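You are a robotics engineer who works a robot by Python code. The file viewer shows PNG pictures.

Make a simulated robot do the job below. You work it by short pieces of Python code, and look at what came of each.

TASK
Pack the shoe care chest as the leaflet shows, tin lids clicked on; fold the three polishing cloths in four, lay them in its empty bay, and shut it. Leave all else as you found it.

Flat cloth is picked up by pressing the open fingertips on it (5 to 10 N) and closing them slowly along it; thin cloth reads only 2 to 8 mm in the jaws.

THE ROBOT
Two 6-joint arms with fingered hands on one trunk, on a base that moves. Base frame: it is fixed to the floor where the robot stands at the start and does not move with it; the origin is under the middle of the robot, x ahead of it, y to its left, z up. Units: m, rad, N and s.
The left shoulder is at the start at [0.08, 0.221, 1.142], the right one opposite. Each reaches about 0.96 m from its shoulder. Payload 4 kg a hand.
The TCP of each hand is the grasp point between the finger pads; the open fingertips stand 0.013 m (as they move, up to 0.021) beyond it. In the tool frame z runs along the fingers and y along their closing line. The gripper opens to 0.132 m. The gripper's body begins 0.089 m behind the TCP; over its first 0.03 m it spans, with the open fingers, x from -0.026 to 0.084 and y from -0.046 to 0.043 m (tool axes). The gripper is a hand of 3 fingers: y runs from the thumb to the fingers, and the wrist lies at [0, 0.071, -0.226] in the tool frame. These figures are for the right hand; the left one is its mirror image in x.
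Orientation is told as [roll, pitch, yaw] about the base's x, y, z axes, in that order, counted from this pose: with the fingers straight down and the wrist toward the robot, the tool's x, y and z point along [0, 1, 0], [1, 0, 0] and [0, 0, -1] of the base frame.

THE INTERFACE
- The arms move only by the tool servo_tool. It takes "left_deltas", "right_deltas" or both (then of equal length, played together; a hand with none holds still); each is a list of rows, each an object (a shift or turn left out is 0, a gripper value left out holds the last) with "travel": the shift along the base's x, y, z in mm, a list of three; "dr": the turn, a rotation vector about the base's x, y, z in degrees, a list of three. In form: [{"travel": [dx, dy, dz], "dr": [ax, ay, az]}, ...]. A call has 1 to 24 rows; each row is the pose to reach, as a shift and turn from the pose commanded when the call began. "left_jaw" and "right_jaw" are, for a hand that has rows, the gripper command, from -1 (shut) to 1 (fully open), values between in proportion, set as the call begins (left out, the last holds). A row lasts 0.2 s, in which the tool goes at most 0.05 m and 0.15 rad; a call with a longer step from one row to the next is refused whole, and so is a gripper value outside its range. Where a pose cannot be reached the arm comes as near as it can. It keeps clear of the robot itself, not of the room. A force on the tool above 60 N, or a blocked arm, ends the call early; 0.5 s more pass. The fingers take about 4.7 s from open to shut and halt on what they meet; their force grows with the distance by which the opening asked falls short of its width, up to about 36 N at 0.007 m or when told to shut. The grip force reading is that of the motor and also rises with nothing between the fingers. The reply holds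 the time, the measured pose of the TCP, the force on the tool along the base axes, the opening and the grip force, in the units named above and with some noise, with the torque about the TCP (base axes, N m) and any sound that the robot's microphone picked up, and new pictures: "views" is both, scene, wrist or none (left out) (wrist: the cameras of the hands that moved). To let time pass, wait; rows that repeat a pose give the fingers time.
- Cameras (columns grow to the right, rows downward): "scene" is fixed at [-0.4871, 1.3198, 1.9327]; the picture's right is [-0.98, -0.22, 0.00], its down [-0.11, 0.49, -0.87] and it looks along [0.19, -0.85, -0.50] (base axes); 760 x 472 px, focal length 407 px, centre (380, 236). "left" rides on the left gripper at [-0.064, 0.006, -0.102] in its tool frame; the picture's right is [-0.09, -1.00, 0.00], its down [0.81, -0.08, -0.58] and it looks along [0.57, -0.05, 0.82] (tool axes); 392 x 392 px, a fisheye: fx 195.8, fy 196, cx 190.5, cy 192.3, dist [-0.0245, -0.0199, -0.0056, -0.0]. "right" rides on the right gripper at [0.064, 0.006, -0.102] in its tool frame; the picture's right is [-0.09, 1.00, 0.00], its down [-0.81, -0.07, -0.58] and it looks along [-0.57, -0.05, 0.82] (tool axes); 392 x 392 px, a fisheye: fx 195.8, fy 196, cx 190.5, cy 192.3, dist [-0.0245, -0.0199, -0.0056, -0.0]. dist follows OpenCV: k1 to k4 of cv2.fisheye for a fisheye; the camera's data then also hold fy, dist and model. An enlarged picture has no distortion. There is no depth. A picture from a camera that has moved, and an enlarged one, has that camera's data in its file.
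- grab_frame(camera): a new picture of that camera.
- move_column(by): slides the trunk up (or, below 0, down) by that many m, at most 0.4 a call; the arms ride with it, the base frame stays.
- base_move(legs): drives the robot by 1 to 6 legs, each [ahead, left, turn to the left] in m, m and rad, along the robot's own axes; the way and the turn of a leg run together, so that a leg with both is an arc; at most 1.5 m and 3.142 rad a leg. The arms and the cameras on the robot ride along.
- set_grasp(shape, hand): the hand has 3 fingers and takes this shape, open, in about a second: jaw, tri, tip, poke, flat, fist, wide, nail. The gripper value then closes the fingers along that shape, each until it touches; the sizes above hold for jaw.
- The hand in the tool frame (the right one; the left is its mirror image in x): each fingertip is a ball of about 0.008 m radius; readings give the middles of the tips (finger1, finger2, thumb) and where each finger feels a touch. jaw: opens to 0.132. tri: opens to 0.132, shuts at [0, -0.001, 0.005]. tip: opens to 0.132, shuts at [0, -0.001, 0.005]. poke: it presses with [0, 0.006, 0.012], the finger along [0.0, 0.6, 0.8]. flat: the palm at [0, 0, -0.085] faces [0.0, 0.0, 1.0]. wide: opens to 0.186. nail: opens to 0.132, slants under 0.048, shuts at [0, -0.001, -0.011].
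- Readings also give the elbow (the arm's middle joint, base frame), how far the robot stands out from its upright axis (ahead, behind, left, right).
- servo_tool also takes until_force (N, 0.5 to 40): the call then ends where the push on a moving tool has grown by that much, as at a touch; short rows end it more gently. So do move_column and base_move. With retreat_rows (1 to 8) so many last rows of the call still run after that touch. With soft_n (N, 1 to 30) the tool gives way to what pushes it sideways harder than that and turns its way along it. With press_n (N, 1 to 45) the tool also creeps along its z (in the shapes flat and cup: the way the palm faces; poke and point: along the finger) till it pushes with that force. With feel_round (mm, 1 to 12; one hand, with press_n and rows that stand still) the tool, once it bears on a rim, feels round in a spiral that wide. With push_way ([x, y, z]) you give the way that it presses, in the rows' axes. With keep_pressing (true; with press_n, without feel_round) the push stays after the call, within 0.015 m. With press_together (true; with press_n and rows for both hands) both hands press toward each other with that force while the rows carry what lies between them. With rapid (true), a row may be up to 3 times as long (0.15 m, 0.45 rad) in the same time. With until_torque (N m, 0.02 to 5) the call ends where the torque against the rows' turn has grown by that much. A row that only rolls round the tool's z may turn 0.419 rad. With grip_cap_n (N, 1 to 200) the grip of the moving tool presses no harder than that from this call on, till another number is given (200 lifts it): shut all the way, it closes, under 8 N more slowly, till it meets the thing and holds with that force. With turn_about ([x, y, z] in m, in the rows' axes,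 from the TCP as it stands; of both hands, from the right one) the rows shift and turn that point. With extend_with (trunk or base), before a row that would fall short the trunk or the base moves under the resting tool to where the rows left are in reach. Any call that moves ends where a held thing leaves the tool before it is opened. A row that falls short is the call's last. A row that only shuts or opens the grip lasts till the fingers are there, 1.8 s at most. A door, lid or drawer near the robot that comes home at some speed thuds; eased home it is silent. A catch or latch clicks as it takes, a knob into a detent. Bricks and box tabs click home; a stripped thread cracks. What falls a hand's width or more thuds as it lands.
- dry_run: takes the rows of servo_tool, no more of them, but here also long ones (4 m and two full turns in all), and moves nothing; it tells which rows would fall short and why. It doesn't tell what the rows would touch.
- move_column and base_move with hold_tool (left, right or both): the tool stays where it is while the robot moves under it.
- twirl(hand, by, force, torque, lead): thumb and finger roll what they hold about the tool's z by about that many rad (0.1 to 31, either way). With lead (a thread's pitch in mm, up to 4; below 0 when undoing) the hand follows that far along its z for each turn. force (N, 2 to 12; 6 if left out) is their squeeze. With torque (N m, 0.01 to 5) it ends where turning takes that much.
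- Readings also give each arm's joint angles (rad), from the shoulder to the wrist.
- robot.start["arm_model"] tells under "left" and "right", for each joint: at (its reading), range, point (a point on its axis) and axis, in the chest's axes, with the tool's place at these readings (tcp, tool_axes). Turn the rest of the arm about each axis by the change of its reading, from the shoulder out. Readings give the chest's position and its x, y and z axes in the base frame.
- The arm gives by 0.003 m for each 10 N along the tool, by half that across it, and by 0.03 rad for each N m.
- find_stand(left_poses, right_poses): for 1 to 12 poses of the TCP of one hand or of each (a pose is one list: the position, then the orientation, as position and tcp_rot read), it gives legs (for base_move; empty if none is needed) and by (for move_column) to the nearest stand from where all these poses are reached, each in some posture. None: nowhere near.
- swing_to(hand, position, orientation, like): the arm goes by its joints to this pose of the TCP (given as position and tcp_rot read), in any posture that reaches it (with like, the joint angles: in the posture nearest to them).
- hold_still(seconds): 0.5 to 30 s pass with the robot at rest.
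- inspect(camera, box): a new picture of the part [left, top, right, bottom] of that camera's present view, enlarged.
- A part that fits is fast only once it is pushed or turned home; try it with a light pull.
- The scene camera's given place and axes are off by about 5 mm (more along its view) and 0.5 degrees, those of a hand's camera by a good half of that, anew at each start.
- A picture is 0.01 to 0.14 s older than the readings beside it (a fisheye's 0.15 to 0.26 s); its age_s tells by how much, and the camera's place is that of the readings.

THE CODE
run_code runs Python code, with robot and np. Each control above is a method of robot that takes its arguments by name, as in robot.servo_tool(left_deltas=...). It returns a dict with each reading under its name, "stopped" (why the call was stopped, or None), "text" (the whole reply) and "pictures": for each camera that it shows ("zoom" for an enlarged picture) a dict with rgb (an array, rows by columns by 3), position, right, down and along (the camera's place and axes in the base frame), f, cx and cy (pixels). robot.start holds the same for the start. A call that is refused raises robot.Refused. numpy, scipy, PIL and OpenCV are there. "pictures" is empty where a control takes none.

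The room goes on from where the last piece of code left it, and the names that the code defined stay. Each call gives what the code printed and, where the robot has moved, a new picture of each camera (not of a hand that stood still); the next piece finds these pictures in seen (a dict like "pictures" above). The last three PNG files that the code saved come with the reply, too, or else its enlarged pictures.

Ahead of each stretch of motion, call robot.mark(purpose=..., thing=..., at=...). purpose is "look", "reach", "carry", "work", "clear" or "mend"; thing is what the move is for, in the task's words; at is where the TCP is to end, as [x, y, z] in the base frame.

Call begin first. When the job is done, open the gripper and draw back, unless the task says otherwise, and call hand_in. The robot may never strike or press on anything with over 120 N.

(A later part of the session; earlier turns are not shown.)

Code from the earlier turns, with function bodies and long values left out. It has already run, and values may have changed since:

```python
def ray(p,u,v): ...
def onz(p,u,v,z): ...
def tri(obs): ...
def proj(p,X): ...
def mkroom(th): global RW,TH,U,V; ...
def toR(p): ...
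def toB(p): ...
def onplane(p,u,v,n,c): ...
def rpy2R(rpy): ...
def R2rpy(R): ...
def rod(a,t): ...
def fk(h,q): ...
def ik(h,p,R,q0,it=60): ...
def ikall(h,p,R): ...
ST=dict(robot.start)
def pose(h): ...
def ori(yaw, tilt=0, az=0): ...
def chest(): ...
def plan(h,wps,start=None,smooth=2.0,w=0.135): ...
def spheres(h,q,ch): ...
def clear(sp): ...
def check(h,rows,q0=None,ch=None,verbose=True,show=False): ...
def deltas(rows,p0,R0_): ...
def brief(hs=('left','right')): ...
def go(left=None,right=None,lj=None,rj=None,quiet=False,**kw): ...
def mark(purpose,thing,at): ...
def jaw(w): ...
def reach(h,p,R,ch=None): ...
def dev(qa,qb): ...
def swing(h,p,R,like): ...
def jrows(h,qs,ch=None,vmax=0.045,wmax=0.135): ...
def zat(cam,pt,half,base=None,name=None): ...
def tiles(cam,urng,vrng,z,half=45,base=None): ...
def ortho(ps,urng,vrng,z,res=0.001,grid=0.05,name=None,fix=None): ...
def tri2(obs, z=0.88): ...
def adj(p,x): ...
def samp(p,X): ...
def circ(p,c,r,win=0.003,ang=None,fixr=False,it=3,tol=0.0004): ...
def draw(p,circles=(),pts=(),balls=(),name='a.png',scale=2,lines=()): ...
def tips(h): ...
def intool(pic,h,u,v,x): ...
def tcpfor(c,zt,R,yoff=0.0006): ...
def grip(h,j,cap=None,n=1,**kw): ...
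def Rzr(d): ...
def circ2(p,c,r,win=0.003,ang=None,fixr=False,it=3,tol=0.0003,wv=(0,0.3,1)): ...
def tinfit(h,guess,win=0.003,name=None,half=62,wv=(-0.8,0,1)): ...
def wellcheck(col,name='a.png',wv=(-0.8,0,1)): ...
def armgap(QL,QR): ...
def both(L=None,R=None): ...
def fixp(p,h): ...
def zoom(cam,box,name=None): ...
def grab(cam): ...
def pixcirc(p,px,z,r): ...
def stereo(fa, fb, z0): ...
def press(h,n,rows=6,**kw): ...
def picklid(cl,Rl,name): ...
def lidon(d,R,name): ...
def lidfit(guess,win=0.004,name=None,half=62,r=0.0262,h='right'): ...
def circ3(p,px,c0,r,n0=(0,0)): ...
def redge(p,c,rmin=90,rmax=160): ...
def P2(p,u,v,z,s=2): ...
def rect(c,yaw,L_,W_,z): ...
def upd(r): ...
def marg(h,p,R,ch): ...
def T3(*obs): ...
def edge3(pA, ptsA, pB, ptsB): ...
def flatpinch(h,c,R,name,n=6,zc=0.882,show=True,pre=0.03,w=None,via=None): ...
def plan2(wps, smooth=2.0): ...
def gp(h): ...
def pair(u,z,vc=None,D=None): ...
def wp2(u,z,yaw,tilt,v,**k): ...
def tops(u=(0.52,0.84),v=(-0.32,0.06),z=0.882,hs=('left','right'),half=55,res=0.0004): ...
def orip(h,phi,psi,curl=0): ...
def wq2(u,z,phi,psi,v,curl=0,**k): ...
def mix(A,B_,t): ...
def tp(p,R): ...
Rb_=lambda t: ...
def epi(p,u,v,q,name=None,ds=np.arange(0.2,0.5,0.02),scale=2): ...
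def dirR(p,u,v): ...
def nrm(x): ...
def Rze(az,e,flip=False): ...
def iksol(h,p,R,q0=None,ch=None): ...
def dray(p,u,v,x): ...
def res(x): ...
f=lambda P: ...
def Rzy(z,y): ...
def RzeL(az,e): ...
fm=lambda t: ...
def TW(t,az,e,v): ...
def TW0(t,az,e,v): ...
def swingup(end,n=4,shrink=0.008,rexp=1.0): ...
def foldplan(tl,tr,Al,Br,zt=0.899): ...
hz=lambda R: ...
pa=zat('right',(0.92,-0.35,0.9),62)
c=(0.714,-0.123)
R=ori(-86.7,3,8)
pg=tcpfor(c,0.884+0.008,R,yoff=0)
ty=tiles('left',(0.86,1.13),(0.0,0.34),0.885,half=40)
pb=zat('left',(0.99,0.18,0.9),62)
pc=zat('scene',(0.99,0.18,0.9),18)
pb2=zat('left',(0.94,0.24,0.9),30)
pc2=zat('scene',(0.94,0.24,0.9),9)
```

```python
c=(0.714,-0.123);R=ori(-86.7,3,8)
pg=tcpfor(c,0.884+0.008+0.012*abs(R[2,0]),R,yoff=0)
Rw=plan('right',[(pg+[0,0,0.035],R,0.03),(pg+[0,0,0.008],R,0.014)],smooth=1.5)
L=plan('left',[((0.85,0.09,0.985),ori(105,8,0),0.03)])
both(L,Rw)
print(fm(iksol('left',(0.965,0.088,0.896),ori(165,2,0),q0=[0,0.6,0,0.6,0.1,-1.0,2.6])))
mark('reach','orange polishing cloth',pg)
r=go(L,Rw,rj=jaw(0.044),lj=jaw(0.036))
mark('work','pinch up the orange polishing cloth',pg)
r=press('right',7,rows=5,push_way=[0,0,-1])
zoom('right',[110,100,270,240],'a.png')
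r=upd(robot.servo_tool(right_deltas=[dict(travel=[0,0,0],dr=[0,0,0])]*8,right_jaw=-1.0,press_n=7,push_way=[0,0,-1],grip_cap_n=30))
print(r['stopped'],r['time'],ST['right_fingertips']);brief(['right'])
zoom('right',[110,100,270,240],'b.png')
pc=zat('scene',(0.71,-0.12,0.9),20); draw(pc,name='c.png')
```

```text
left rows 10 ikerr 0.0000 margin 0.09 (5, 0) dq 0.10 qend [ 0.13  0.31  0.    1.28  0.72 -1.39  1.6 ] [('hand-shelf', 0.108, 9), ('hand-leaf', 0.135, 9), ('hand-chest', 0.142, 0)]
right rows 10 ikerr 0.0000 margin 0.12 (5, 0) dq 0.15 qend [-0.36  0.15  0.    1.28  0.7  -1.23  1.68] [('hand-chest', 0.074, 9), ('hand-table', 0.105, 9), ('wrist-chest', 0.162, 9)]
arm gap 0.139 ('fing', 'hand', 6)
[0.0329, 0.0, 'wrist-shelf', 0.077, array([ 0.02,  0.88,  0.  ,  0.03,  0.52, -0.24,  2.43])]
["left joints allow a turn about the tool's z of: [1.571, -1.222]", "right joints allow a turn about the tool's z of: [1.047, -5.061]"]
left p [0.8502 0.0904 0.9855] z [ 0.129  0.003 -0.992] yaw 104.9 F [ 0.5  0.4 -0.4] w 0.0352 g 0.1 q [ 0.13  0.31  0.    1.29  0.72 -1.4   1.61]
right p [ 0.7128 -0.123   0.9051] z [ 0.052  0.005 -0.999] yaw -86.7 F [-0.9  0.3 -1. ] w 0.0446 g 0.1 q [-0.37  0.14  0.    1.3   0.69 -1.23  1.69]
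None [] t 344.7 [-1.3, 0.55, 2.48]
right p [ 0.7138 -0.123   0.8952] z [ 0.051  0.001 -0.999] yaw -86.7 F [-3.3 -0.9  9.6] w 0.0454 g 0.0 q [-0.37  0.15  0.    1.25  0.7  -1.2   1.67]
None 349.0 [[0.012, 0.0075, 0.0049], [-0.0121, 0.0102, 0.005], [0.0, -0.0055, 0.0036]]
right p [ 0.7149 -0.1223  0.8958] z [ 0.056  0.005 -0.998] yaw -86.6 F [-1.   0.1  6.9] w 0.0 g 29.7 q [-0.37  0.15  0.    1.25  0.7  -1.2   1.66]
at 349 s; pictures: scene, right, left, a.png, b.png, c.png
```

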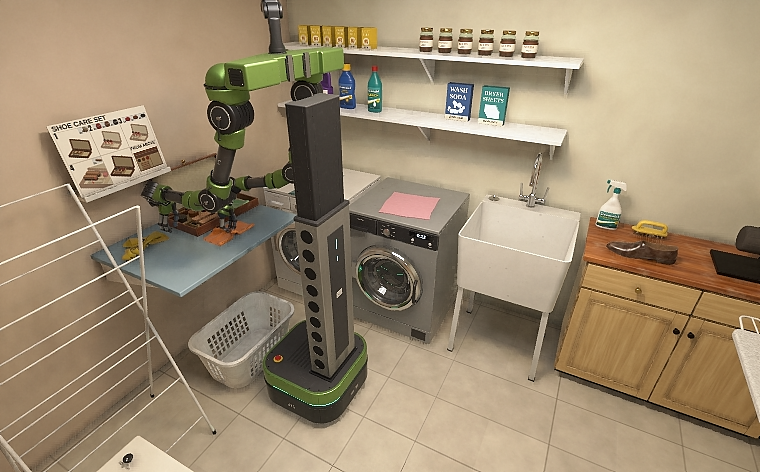

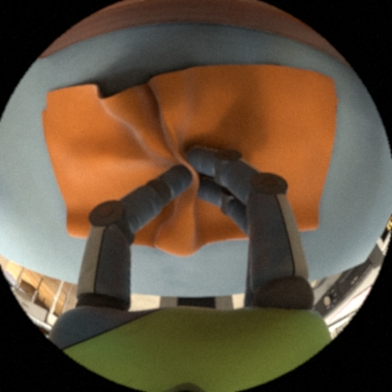

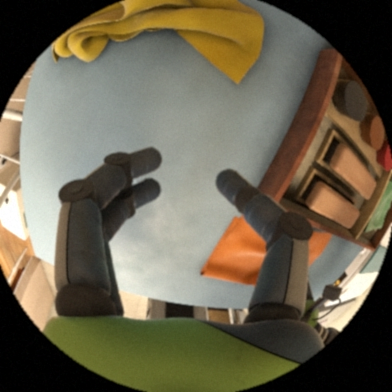

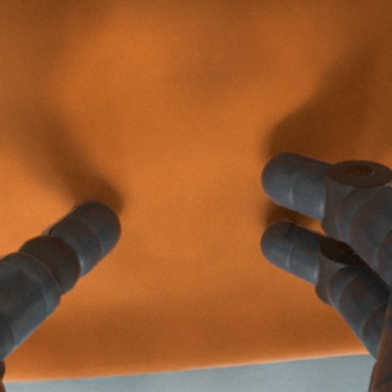

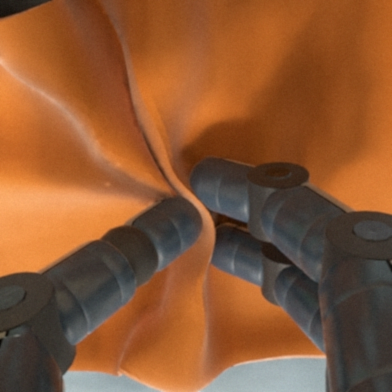

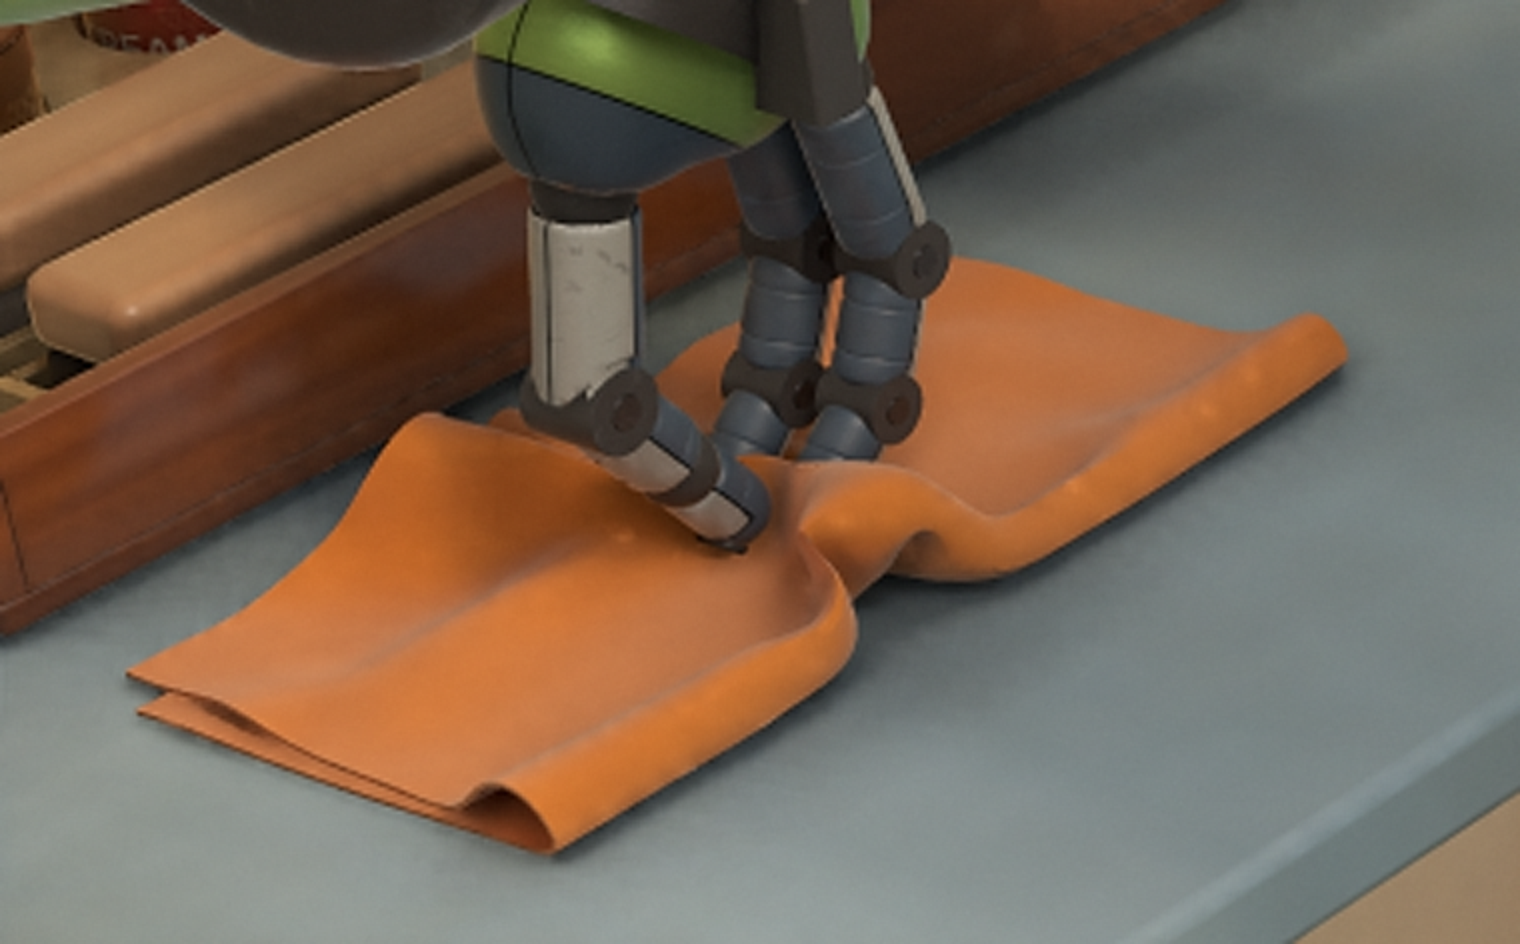

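```python
pr,Rr=pose('right')
Rw=plan('right',[(pr+[0,0,0.03],Rr,0.012),((0.715,-0.123,1.05),ori(-87,6,8),0.025)]);Rw+=Rw[-1:]
both(None,Rw)
mark('work','fold the orange polishing cloth in four',(0.715,-0.123,1.05))
r=go(None,Rw)
pc=zat('scene',(0.71,-0.12,0.98),22); draw(pc,name='c.png')
pb=zat('left',(0.71,-0.12,0.98),55); draw(pb,name='b.png')
pa=zoom('right',[110,100,270,260]); draw(pa,name='a.png')
```

```text
right rows 11 ikerr 0.0000 margin 0.49 (5, 9) dq 0.08 qend [-0.37  0.1   0.    1.76  0.64 -1.52  1.93] [('hand-chest', 0.068, 0), ('hand-table', 0.099, 0), ('wrist-chest', 0.157, 0)]
arm gap 0.156 ('hand', 'hand', 6)
["right joints allow a turn about the tool's z of: [0.873, -0.698]"]
right p [ 0.7137 -0.1231  1.0459] z [ 0.097  0.019 -0.995] yaw -87.1 F [-1.   0.2 -1.4] w 0.0 g 30.2 q [-0.37  0.09  0.    1.76  0.64 -1.52  1.93]
at 353 s; pictures: scene, right, c.png, b.png, a.png
```

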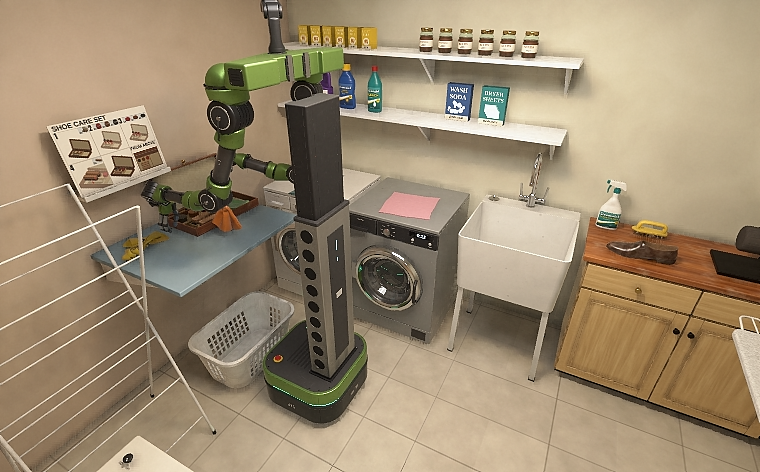

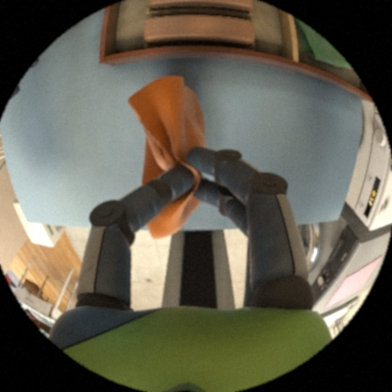

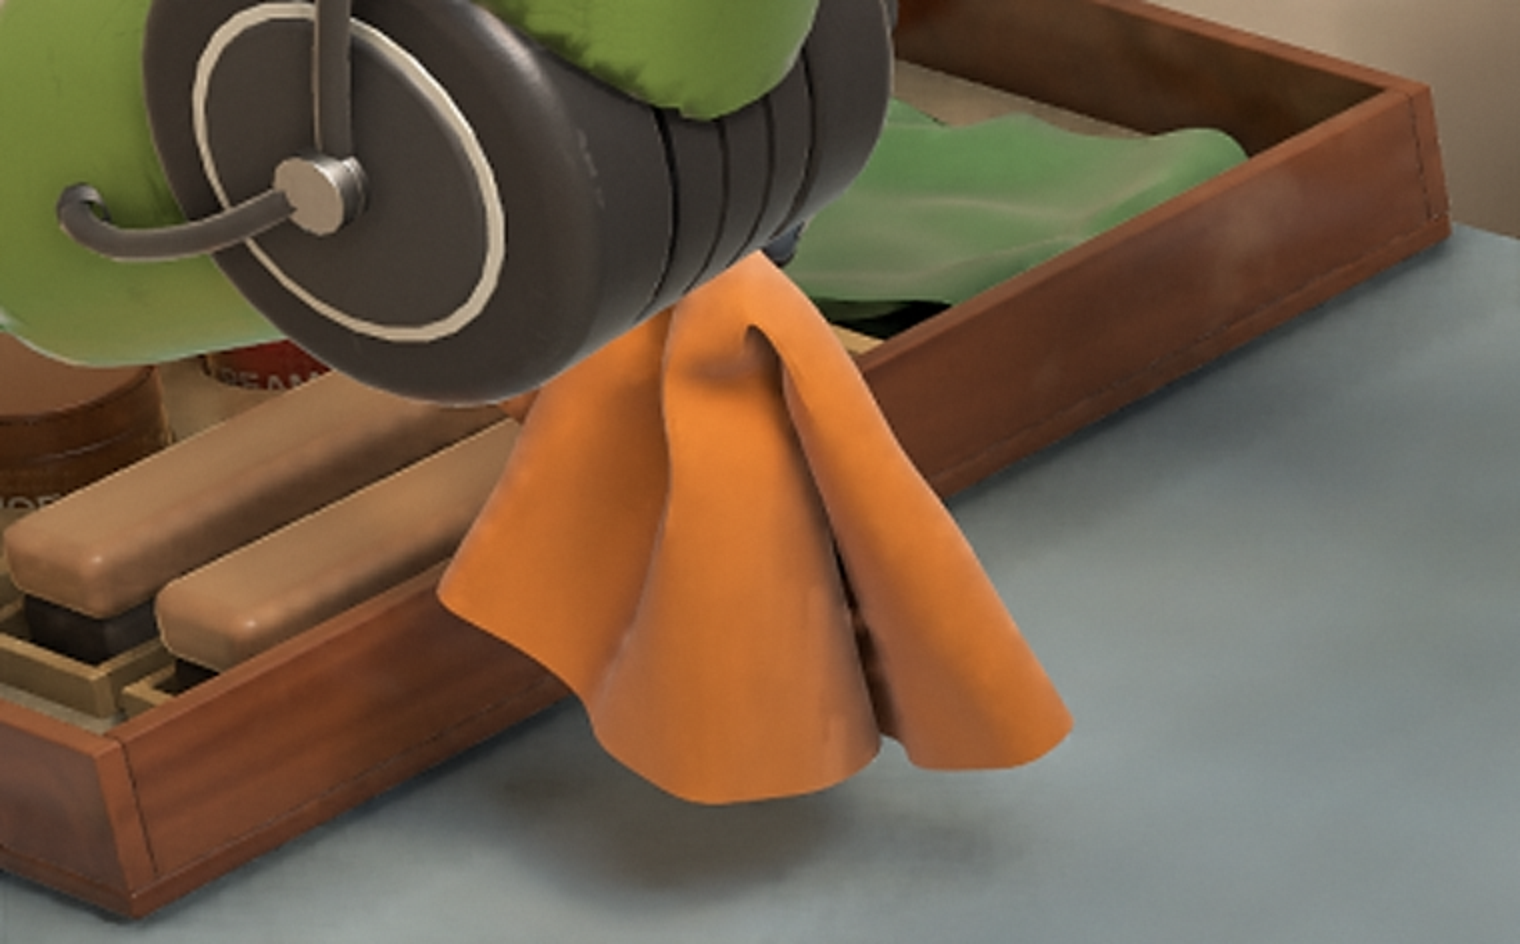

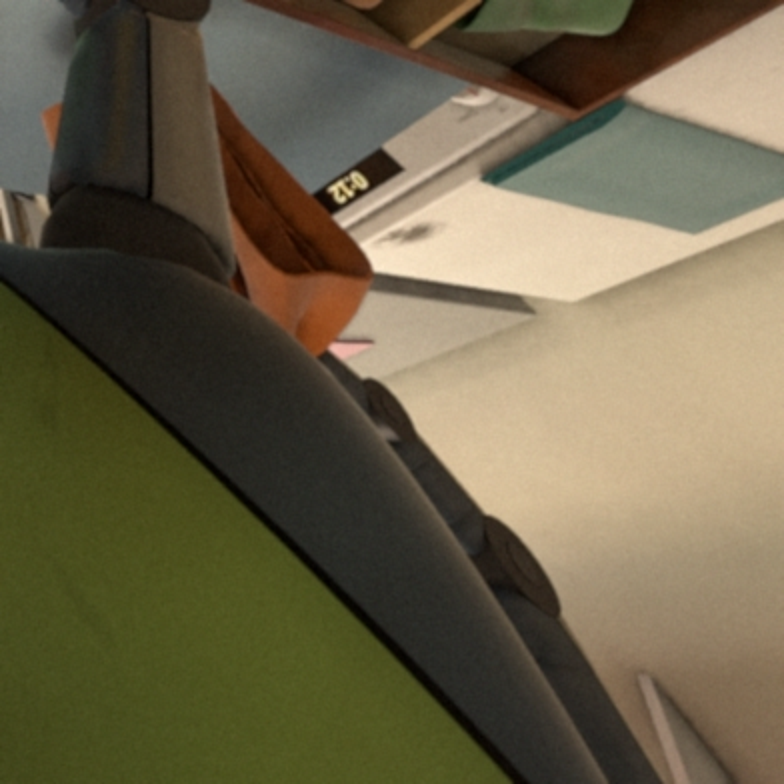

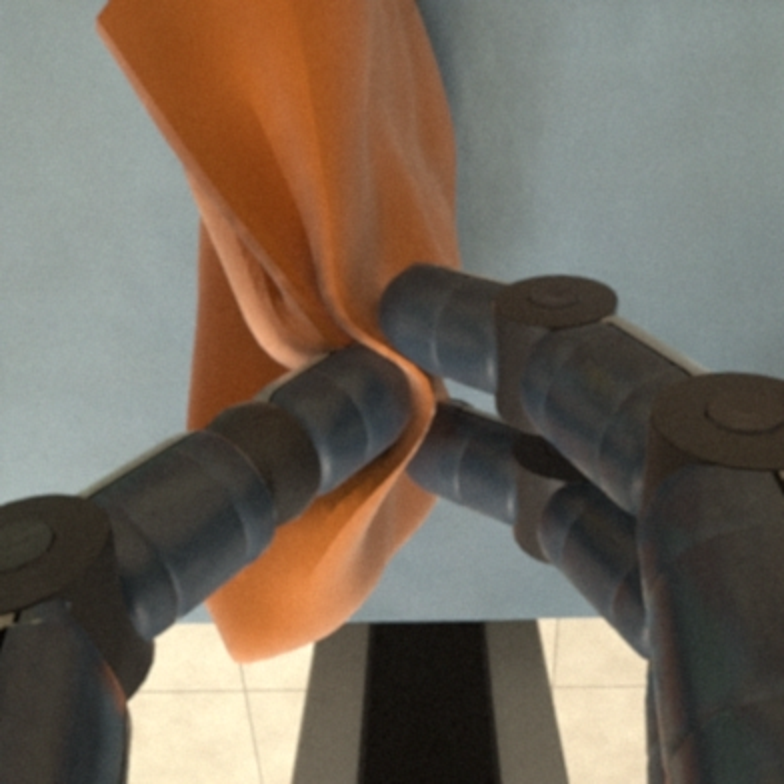

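```python
Rw=plan('right',[((0.78,-0.22,1.08),ori(-117,14,10),0.028),((0.975,-0.354,1.06),ori(-172,19,8),0.028)]);Rw+=Rw[-1:]
both(None,Rw)
mark('carry','orange polishing cloth',(0.975,-0.354,1.06))
r=go(None,Rw,grip_cap_n=15)
```

```text
right rows 16 ikerr 0.0000 margin 0.17 (6, 14) dq 0.11 qend [ 0.05  0.41  0.    1.26  0.27 -0.67  2.83] [('hand-clid3', 0.093, 15), ('hand-clid2', 0.127, 14), ('hand-wall', 0.158, 14)]
arm gap 0.161 ('hand', 'fing', 0)
["right joints allow a turn about the tool's z of: [0.0, -5.934]"]
right p [ 0.9749 -0.3548  1.0601] z [ 0.323  0.044 -0.945] yaw -172.2 F [-1.5  0.  -1.9] w 0.0 g 14.8 q [ 0.05  0.4   0.    1.28  0.26 -0.68  2.84]
at 357 s; pictures: scene, right
```

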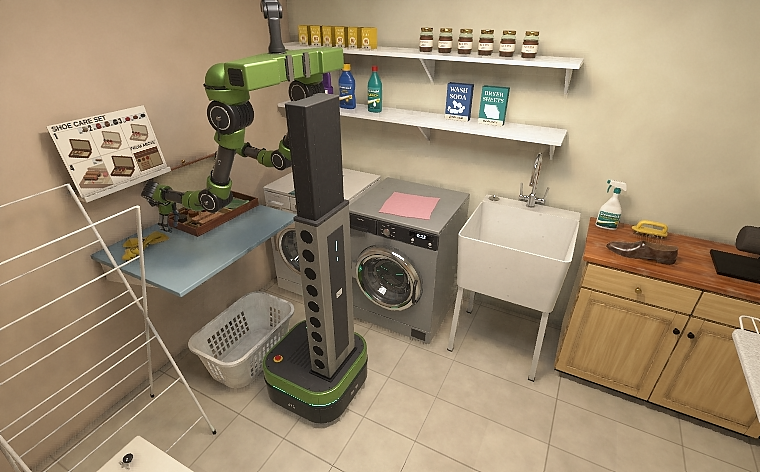

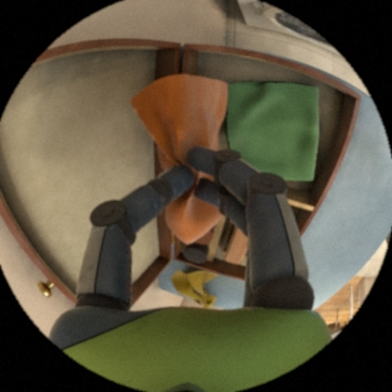

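```python
pc=zat('scene',(0.96,-0.35,0.97),16); draw(pc,name='c.png')
pb=zat('left',(0.96,-0.35,0.97),32); draw(pb,name='b.png')
pa=zoom('right',[80,60,280,260]); draw(pa,name='a.png',scale=3)
```

```text
at 357 s; pictures: c.png, b.png, a.png
```

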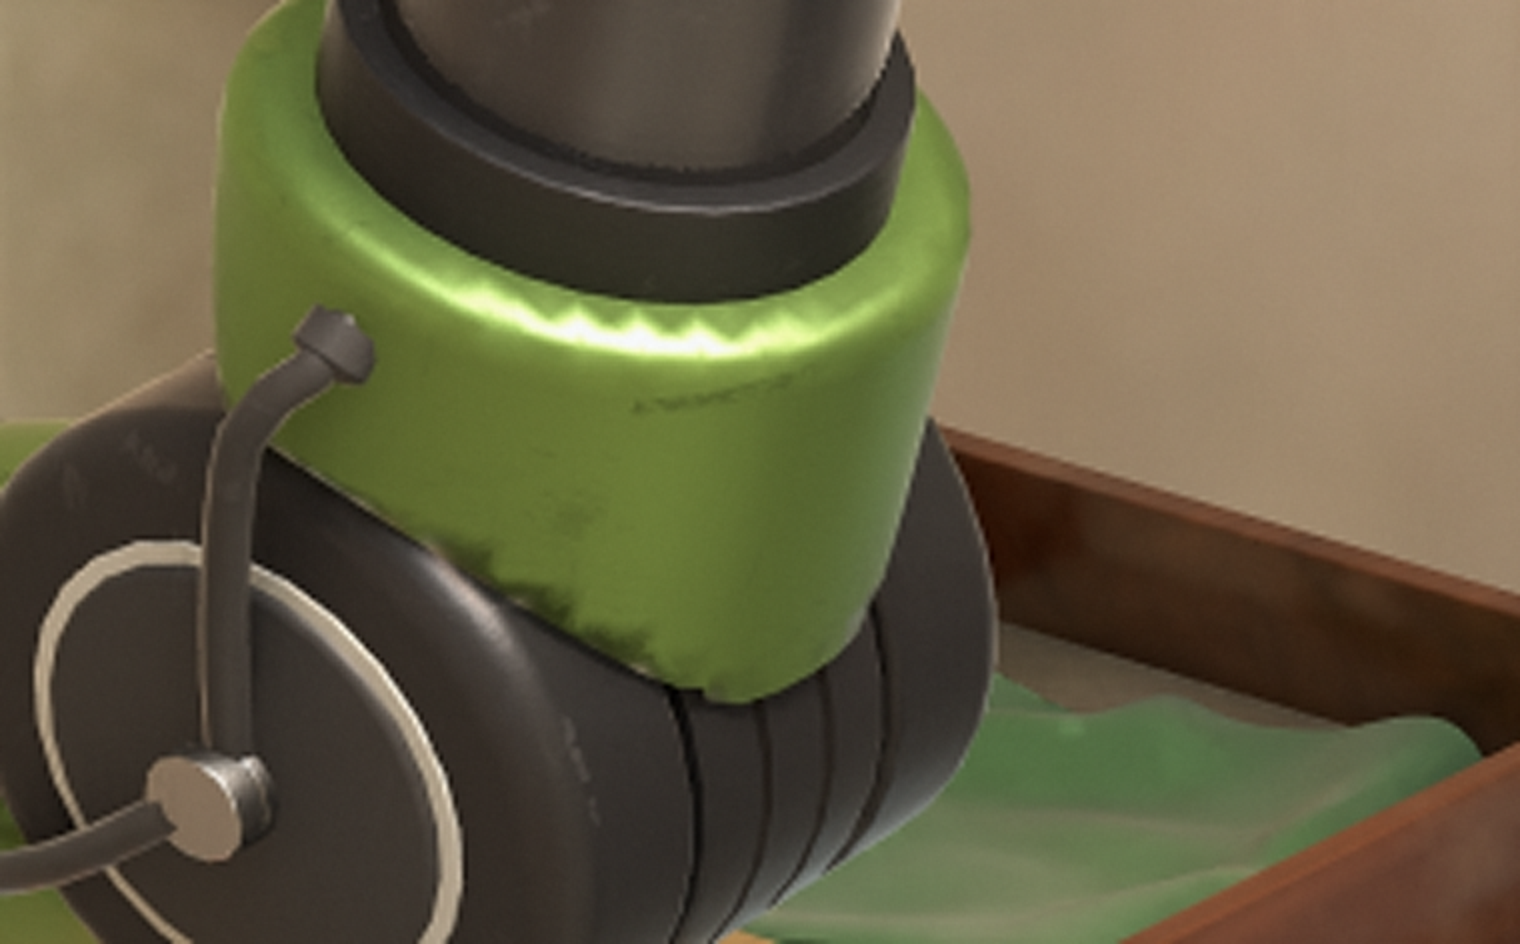

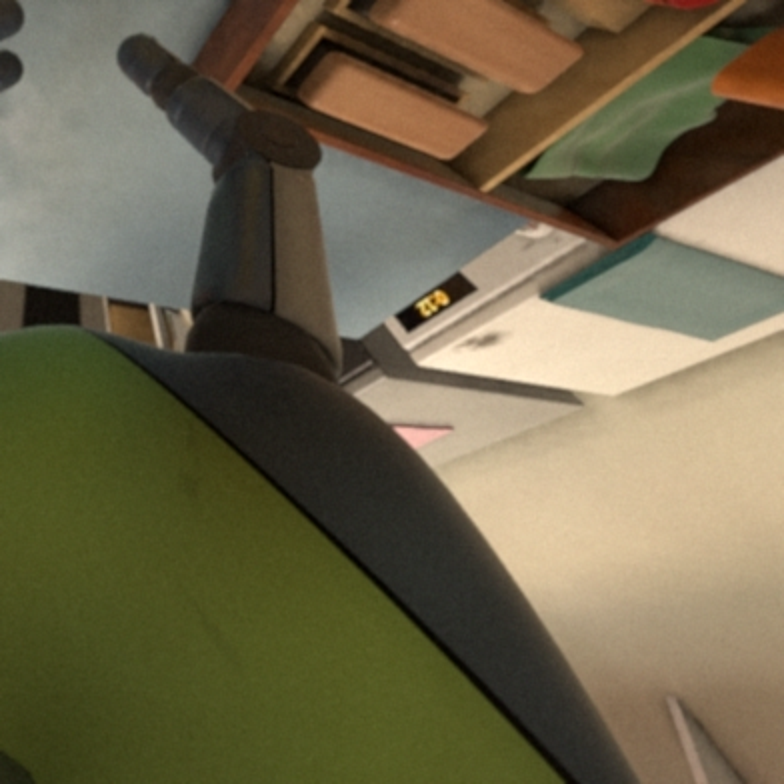

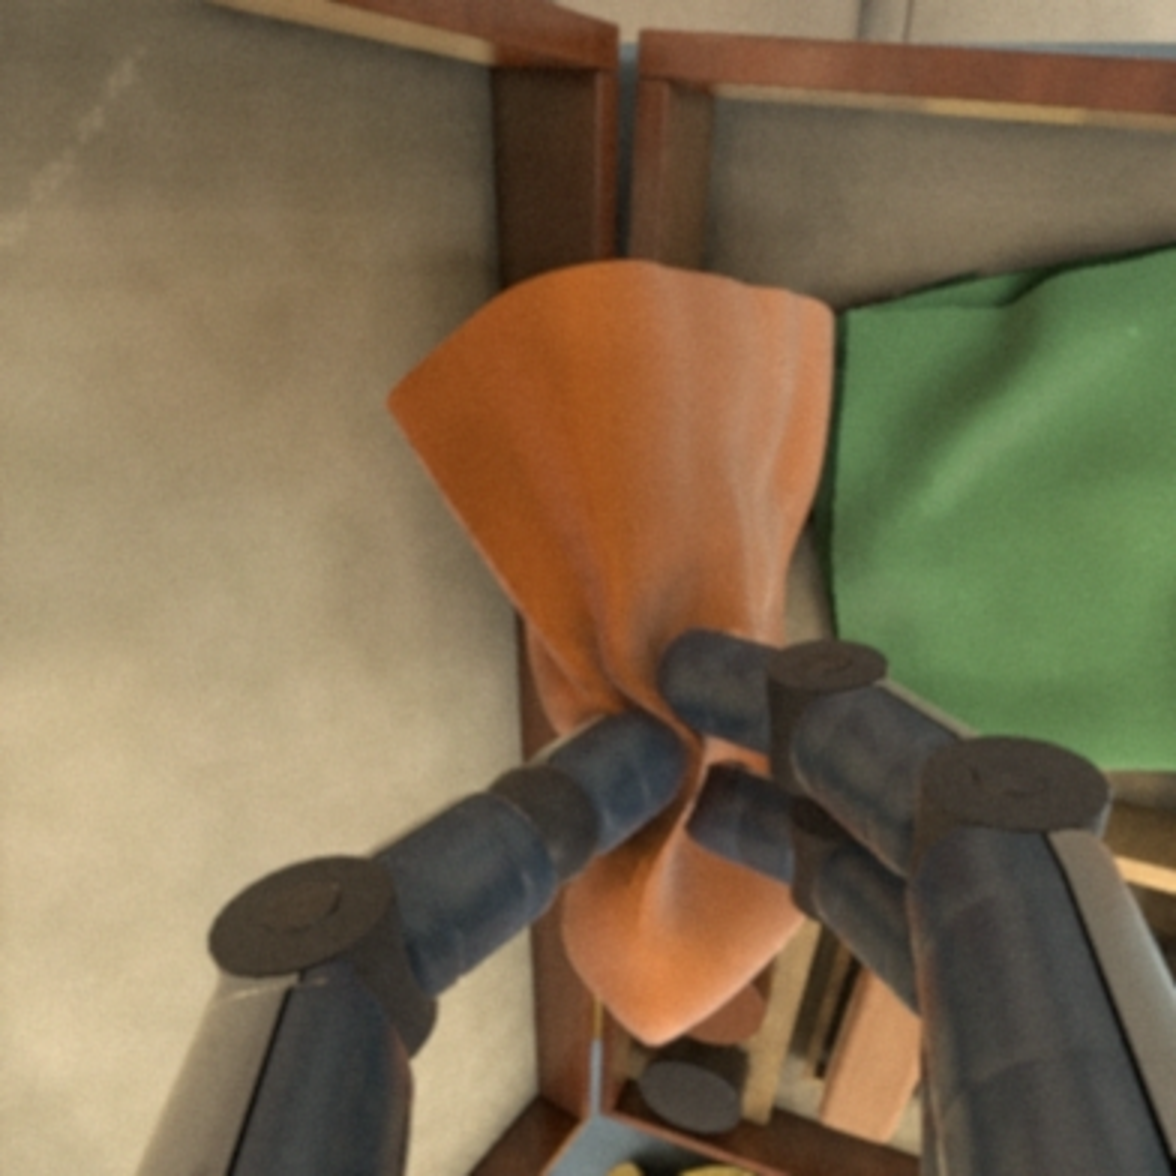

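```python
v_=-0.358
Rw=plan('right',[((0.985,v_,1.044),ori(-174,19,6),0.014),((1.01,v_,1.031),ori(-175,20,5),0.014),((1.003,v_,1.014),ori(-175,20,5),0.012),((0.96,v_,0.984),ori(-175,23,5),0.016),((0.915,v_,0.955),ori(-175,26,5),0.016),((0.884,v_,0.938),ori(-175,29,5),0.012)],smooth=1.4);Rw+=Rw[-1:]
q,e,mm,Q=check('right',Rw);assert e<1e-3
mark('carry','orange polishing cloth',Rw[-1][0])
r=go(None,Rw)
pa=zoom('right',[40,60,280,300]); draw(pa,name='a.png',scale=3)
pb=zat('left',(0.93,-0.35,0.92),26); draw(pb,name='b.png')
```

```text
right rows 18 ikerr 0.0000 margin 0.14 (6, 2) dq 0.10 qend [ 0.07  0.11  0.    1.24  0.78 -0.21  2.32] [('hand-clid3', 0.062, 4), ('hand-chest', 0.074, 16), ('hand-clid2', 0.079, 5)]
["right joints allow a turn about the tool's z of: [0.0, 0.0]"]
right p [ 0.8837 -0.3586  0.9381] z [ 0.477  0.039 -0.878] yaw -174.7 F [-1.4 -0.3 -0.9] w 0.0 g 14.9 q [ 0.06  0.11  0.    1.25  0.72 -0.22  2.37]
at 361 s; pictures: scene, right, a.png, b.png
```

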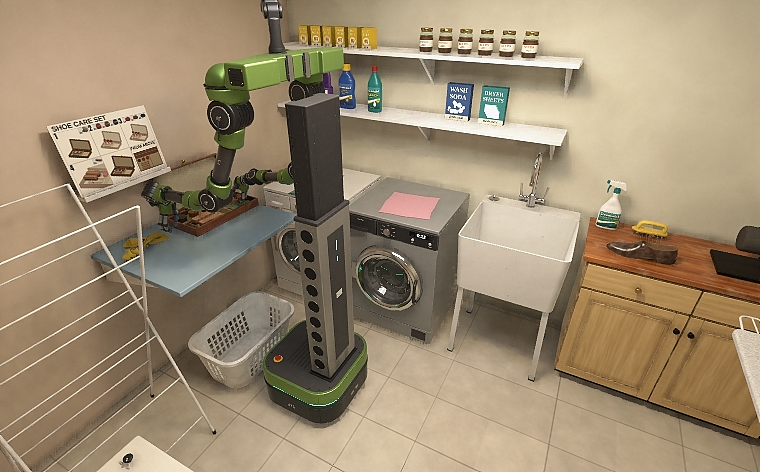

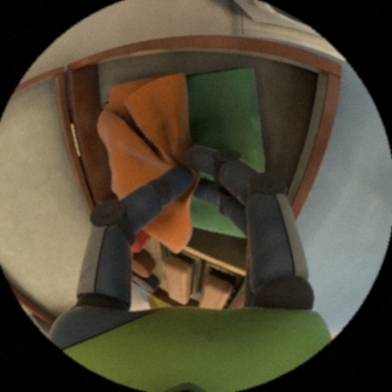

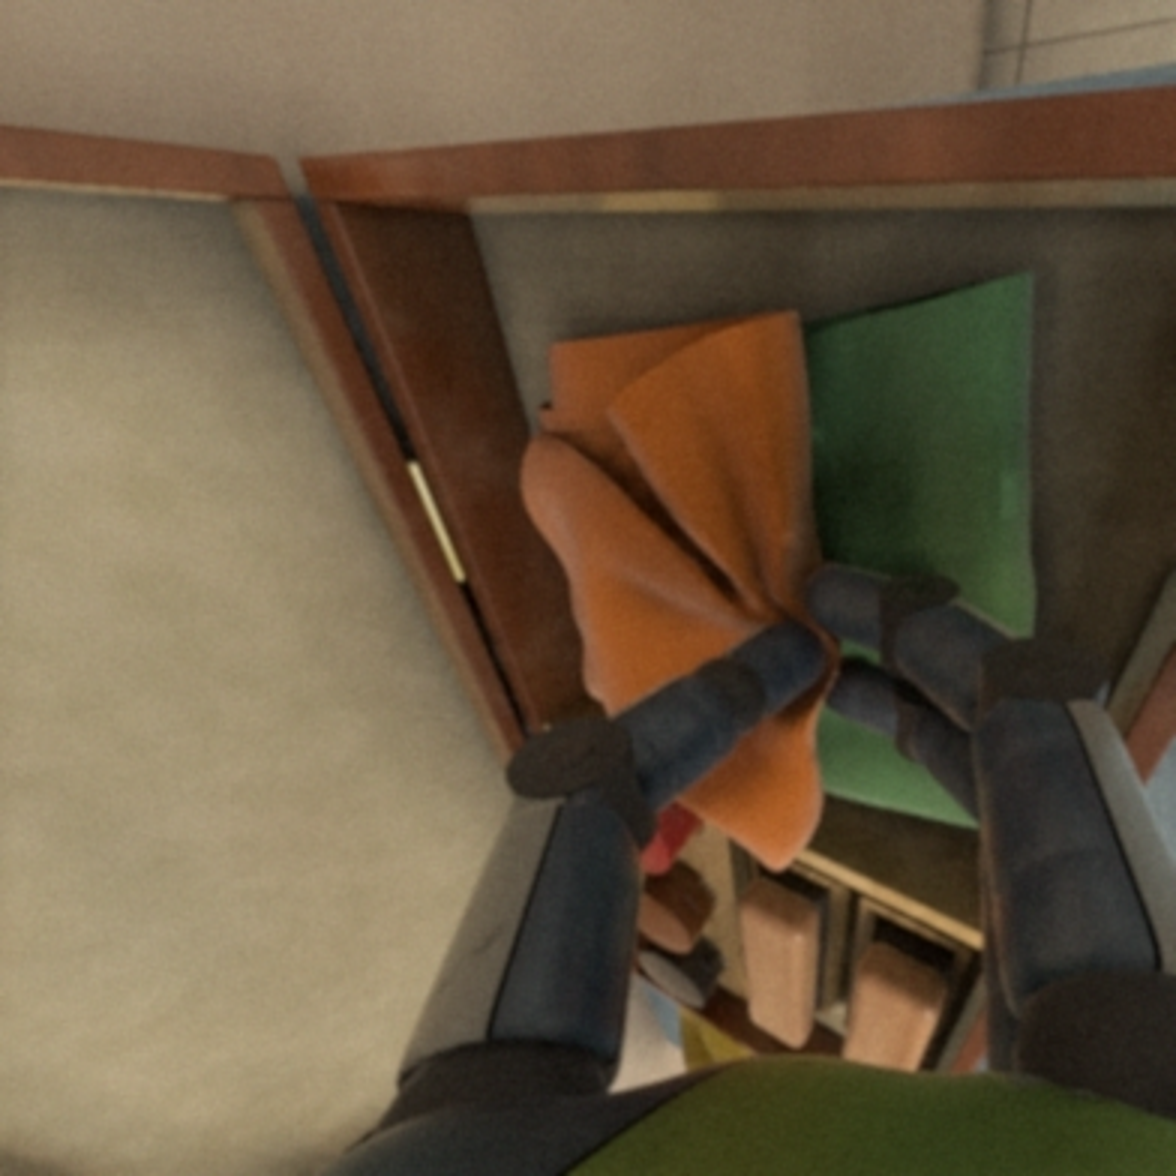

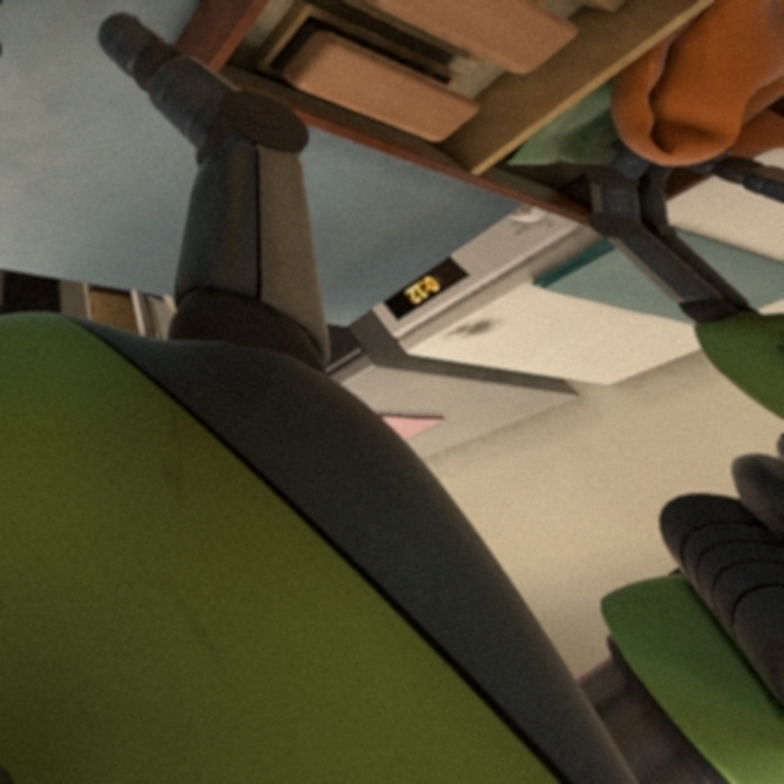

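```python
pr,Rr=pose('right')
Rw=plan('right',[(pr+[-0.002,0,0.004],Rr,0.01,4),(pr+[-0.012,0,0.02],Rr,0.012),(pr+[-0.01,0.0,0.09],ori(-165,24,5),0.028)],smooth=1.4);Rw+=Rw[-1:]
q,e,mm,Q=check('right',Rw);assert e<1e-3
mark('clear','orange polishing cloth',Rw[-1][0])
r=go(None,Rw,rj=jaw(0.04))
pa=zat('right',(0.93,-0.356,0.9),70); draw(pa,name='a.png',scale=3)
pb=zat('left',(0.93,-0.35,0.92),26); draw(pb,name='b.png')
```

```text
right rows 11 ikerr 0.0000 margin 0.46 (6, 7) dq 0.13 qend [ 0.09  0.08  0.    1.58  0.48 -0.63  2.53] [('hand-chest', 0.075, 0), ('hand-table', 0.123, 0), ('wrist-chest', 0.14, 0)]
["right joints allow a turn about the tool's z of: [0.175, -5.76]"]
right p [ 0.8736 -0.3583  1.028 ] z [ 0.408  0.042 -0.912] yaw -164.3 F [-1.7 -0.2 -1.9] w 0.0406 g 0.1 q [ 0.09  0.08  0.    1.59  0.48 -0.63  2.53]
at 364 s; pictures: scene, right, a.png, b.png
```

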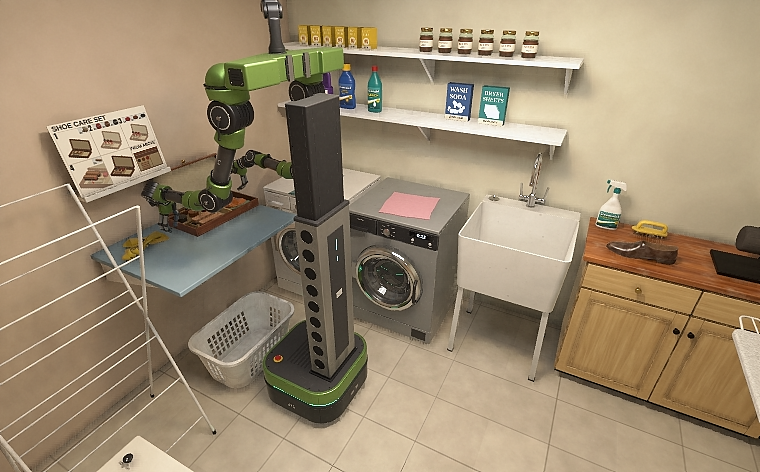

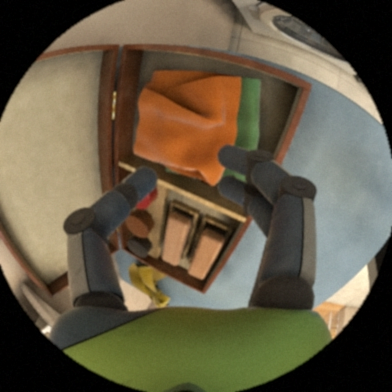

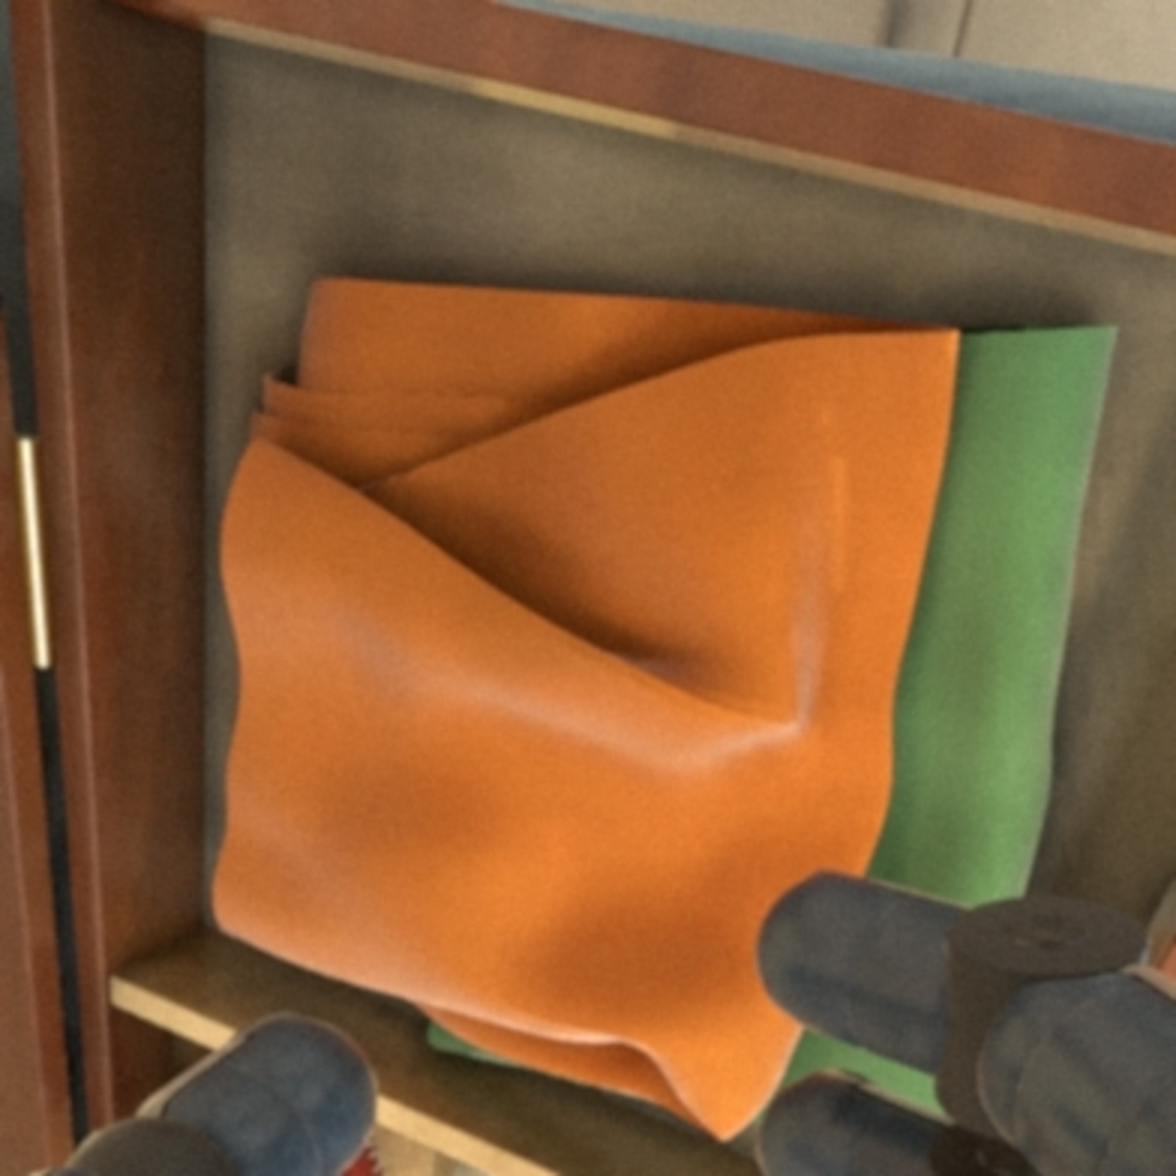

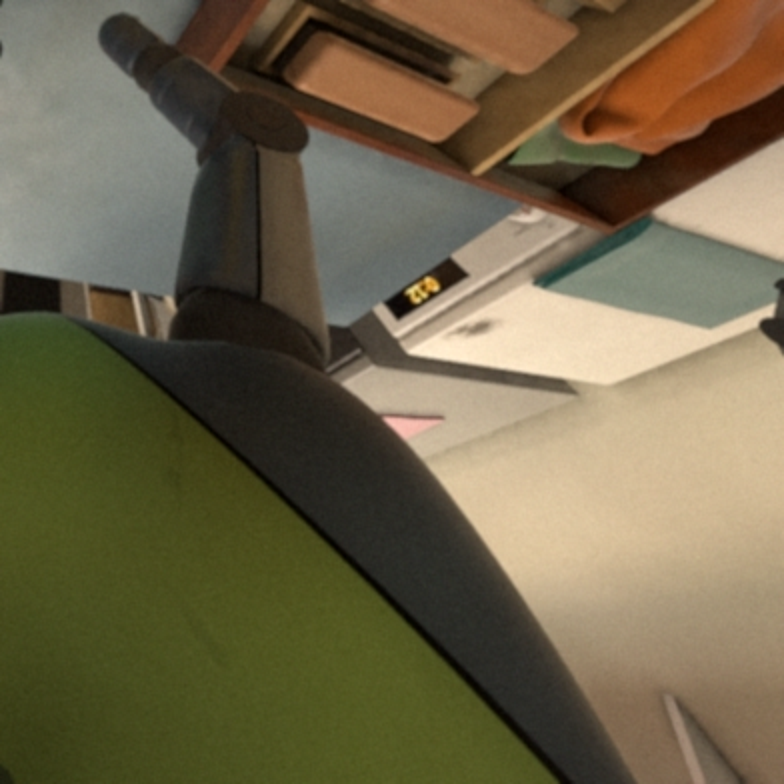

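```python
t=tiles('right',(0.81,1.05),(-0.46,-0.25),0.905,half=35);ortho(t,(0.81,1.05),(-0.46,-0.25),0.905,res=0.00022,name='a.png',grid=0.02)
pa2=zat('right',(1.0,-0.385,0.9),26); draw(pa2,name='b.png',scale=3)
```

```text
at 364 s; pictures: a.png, b.png
```

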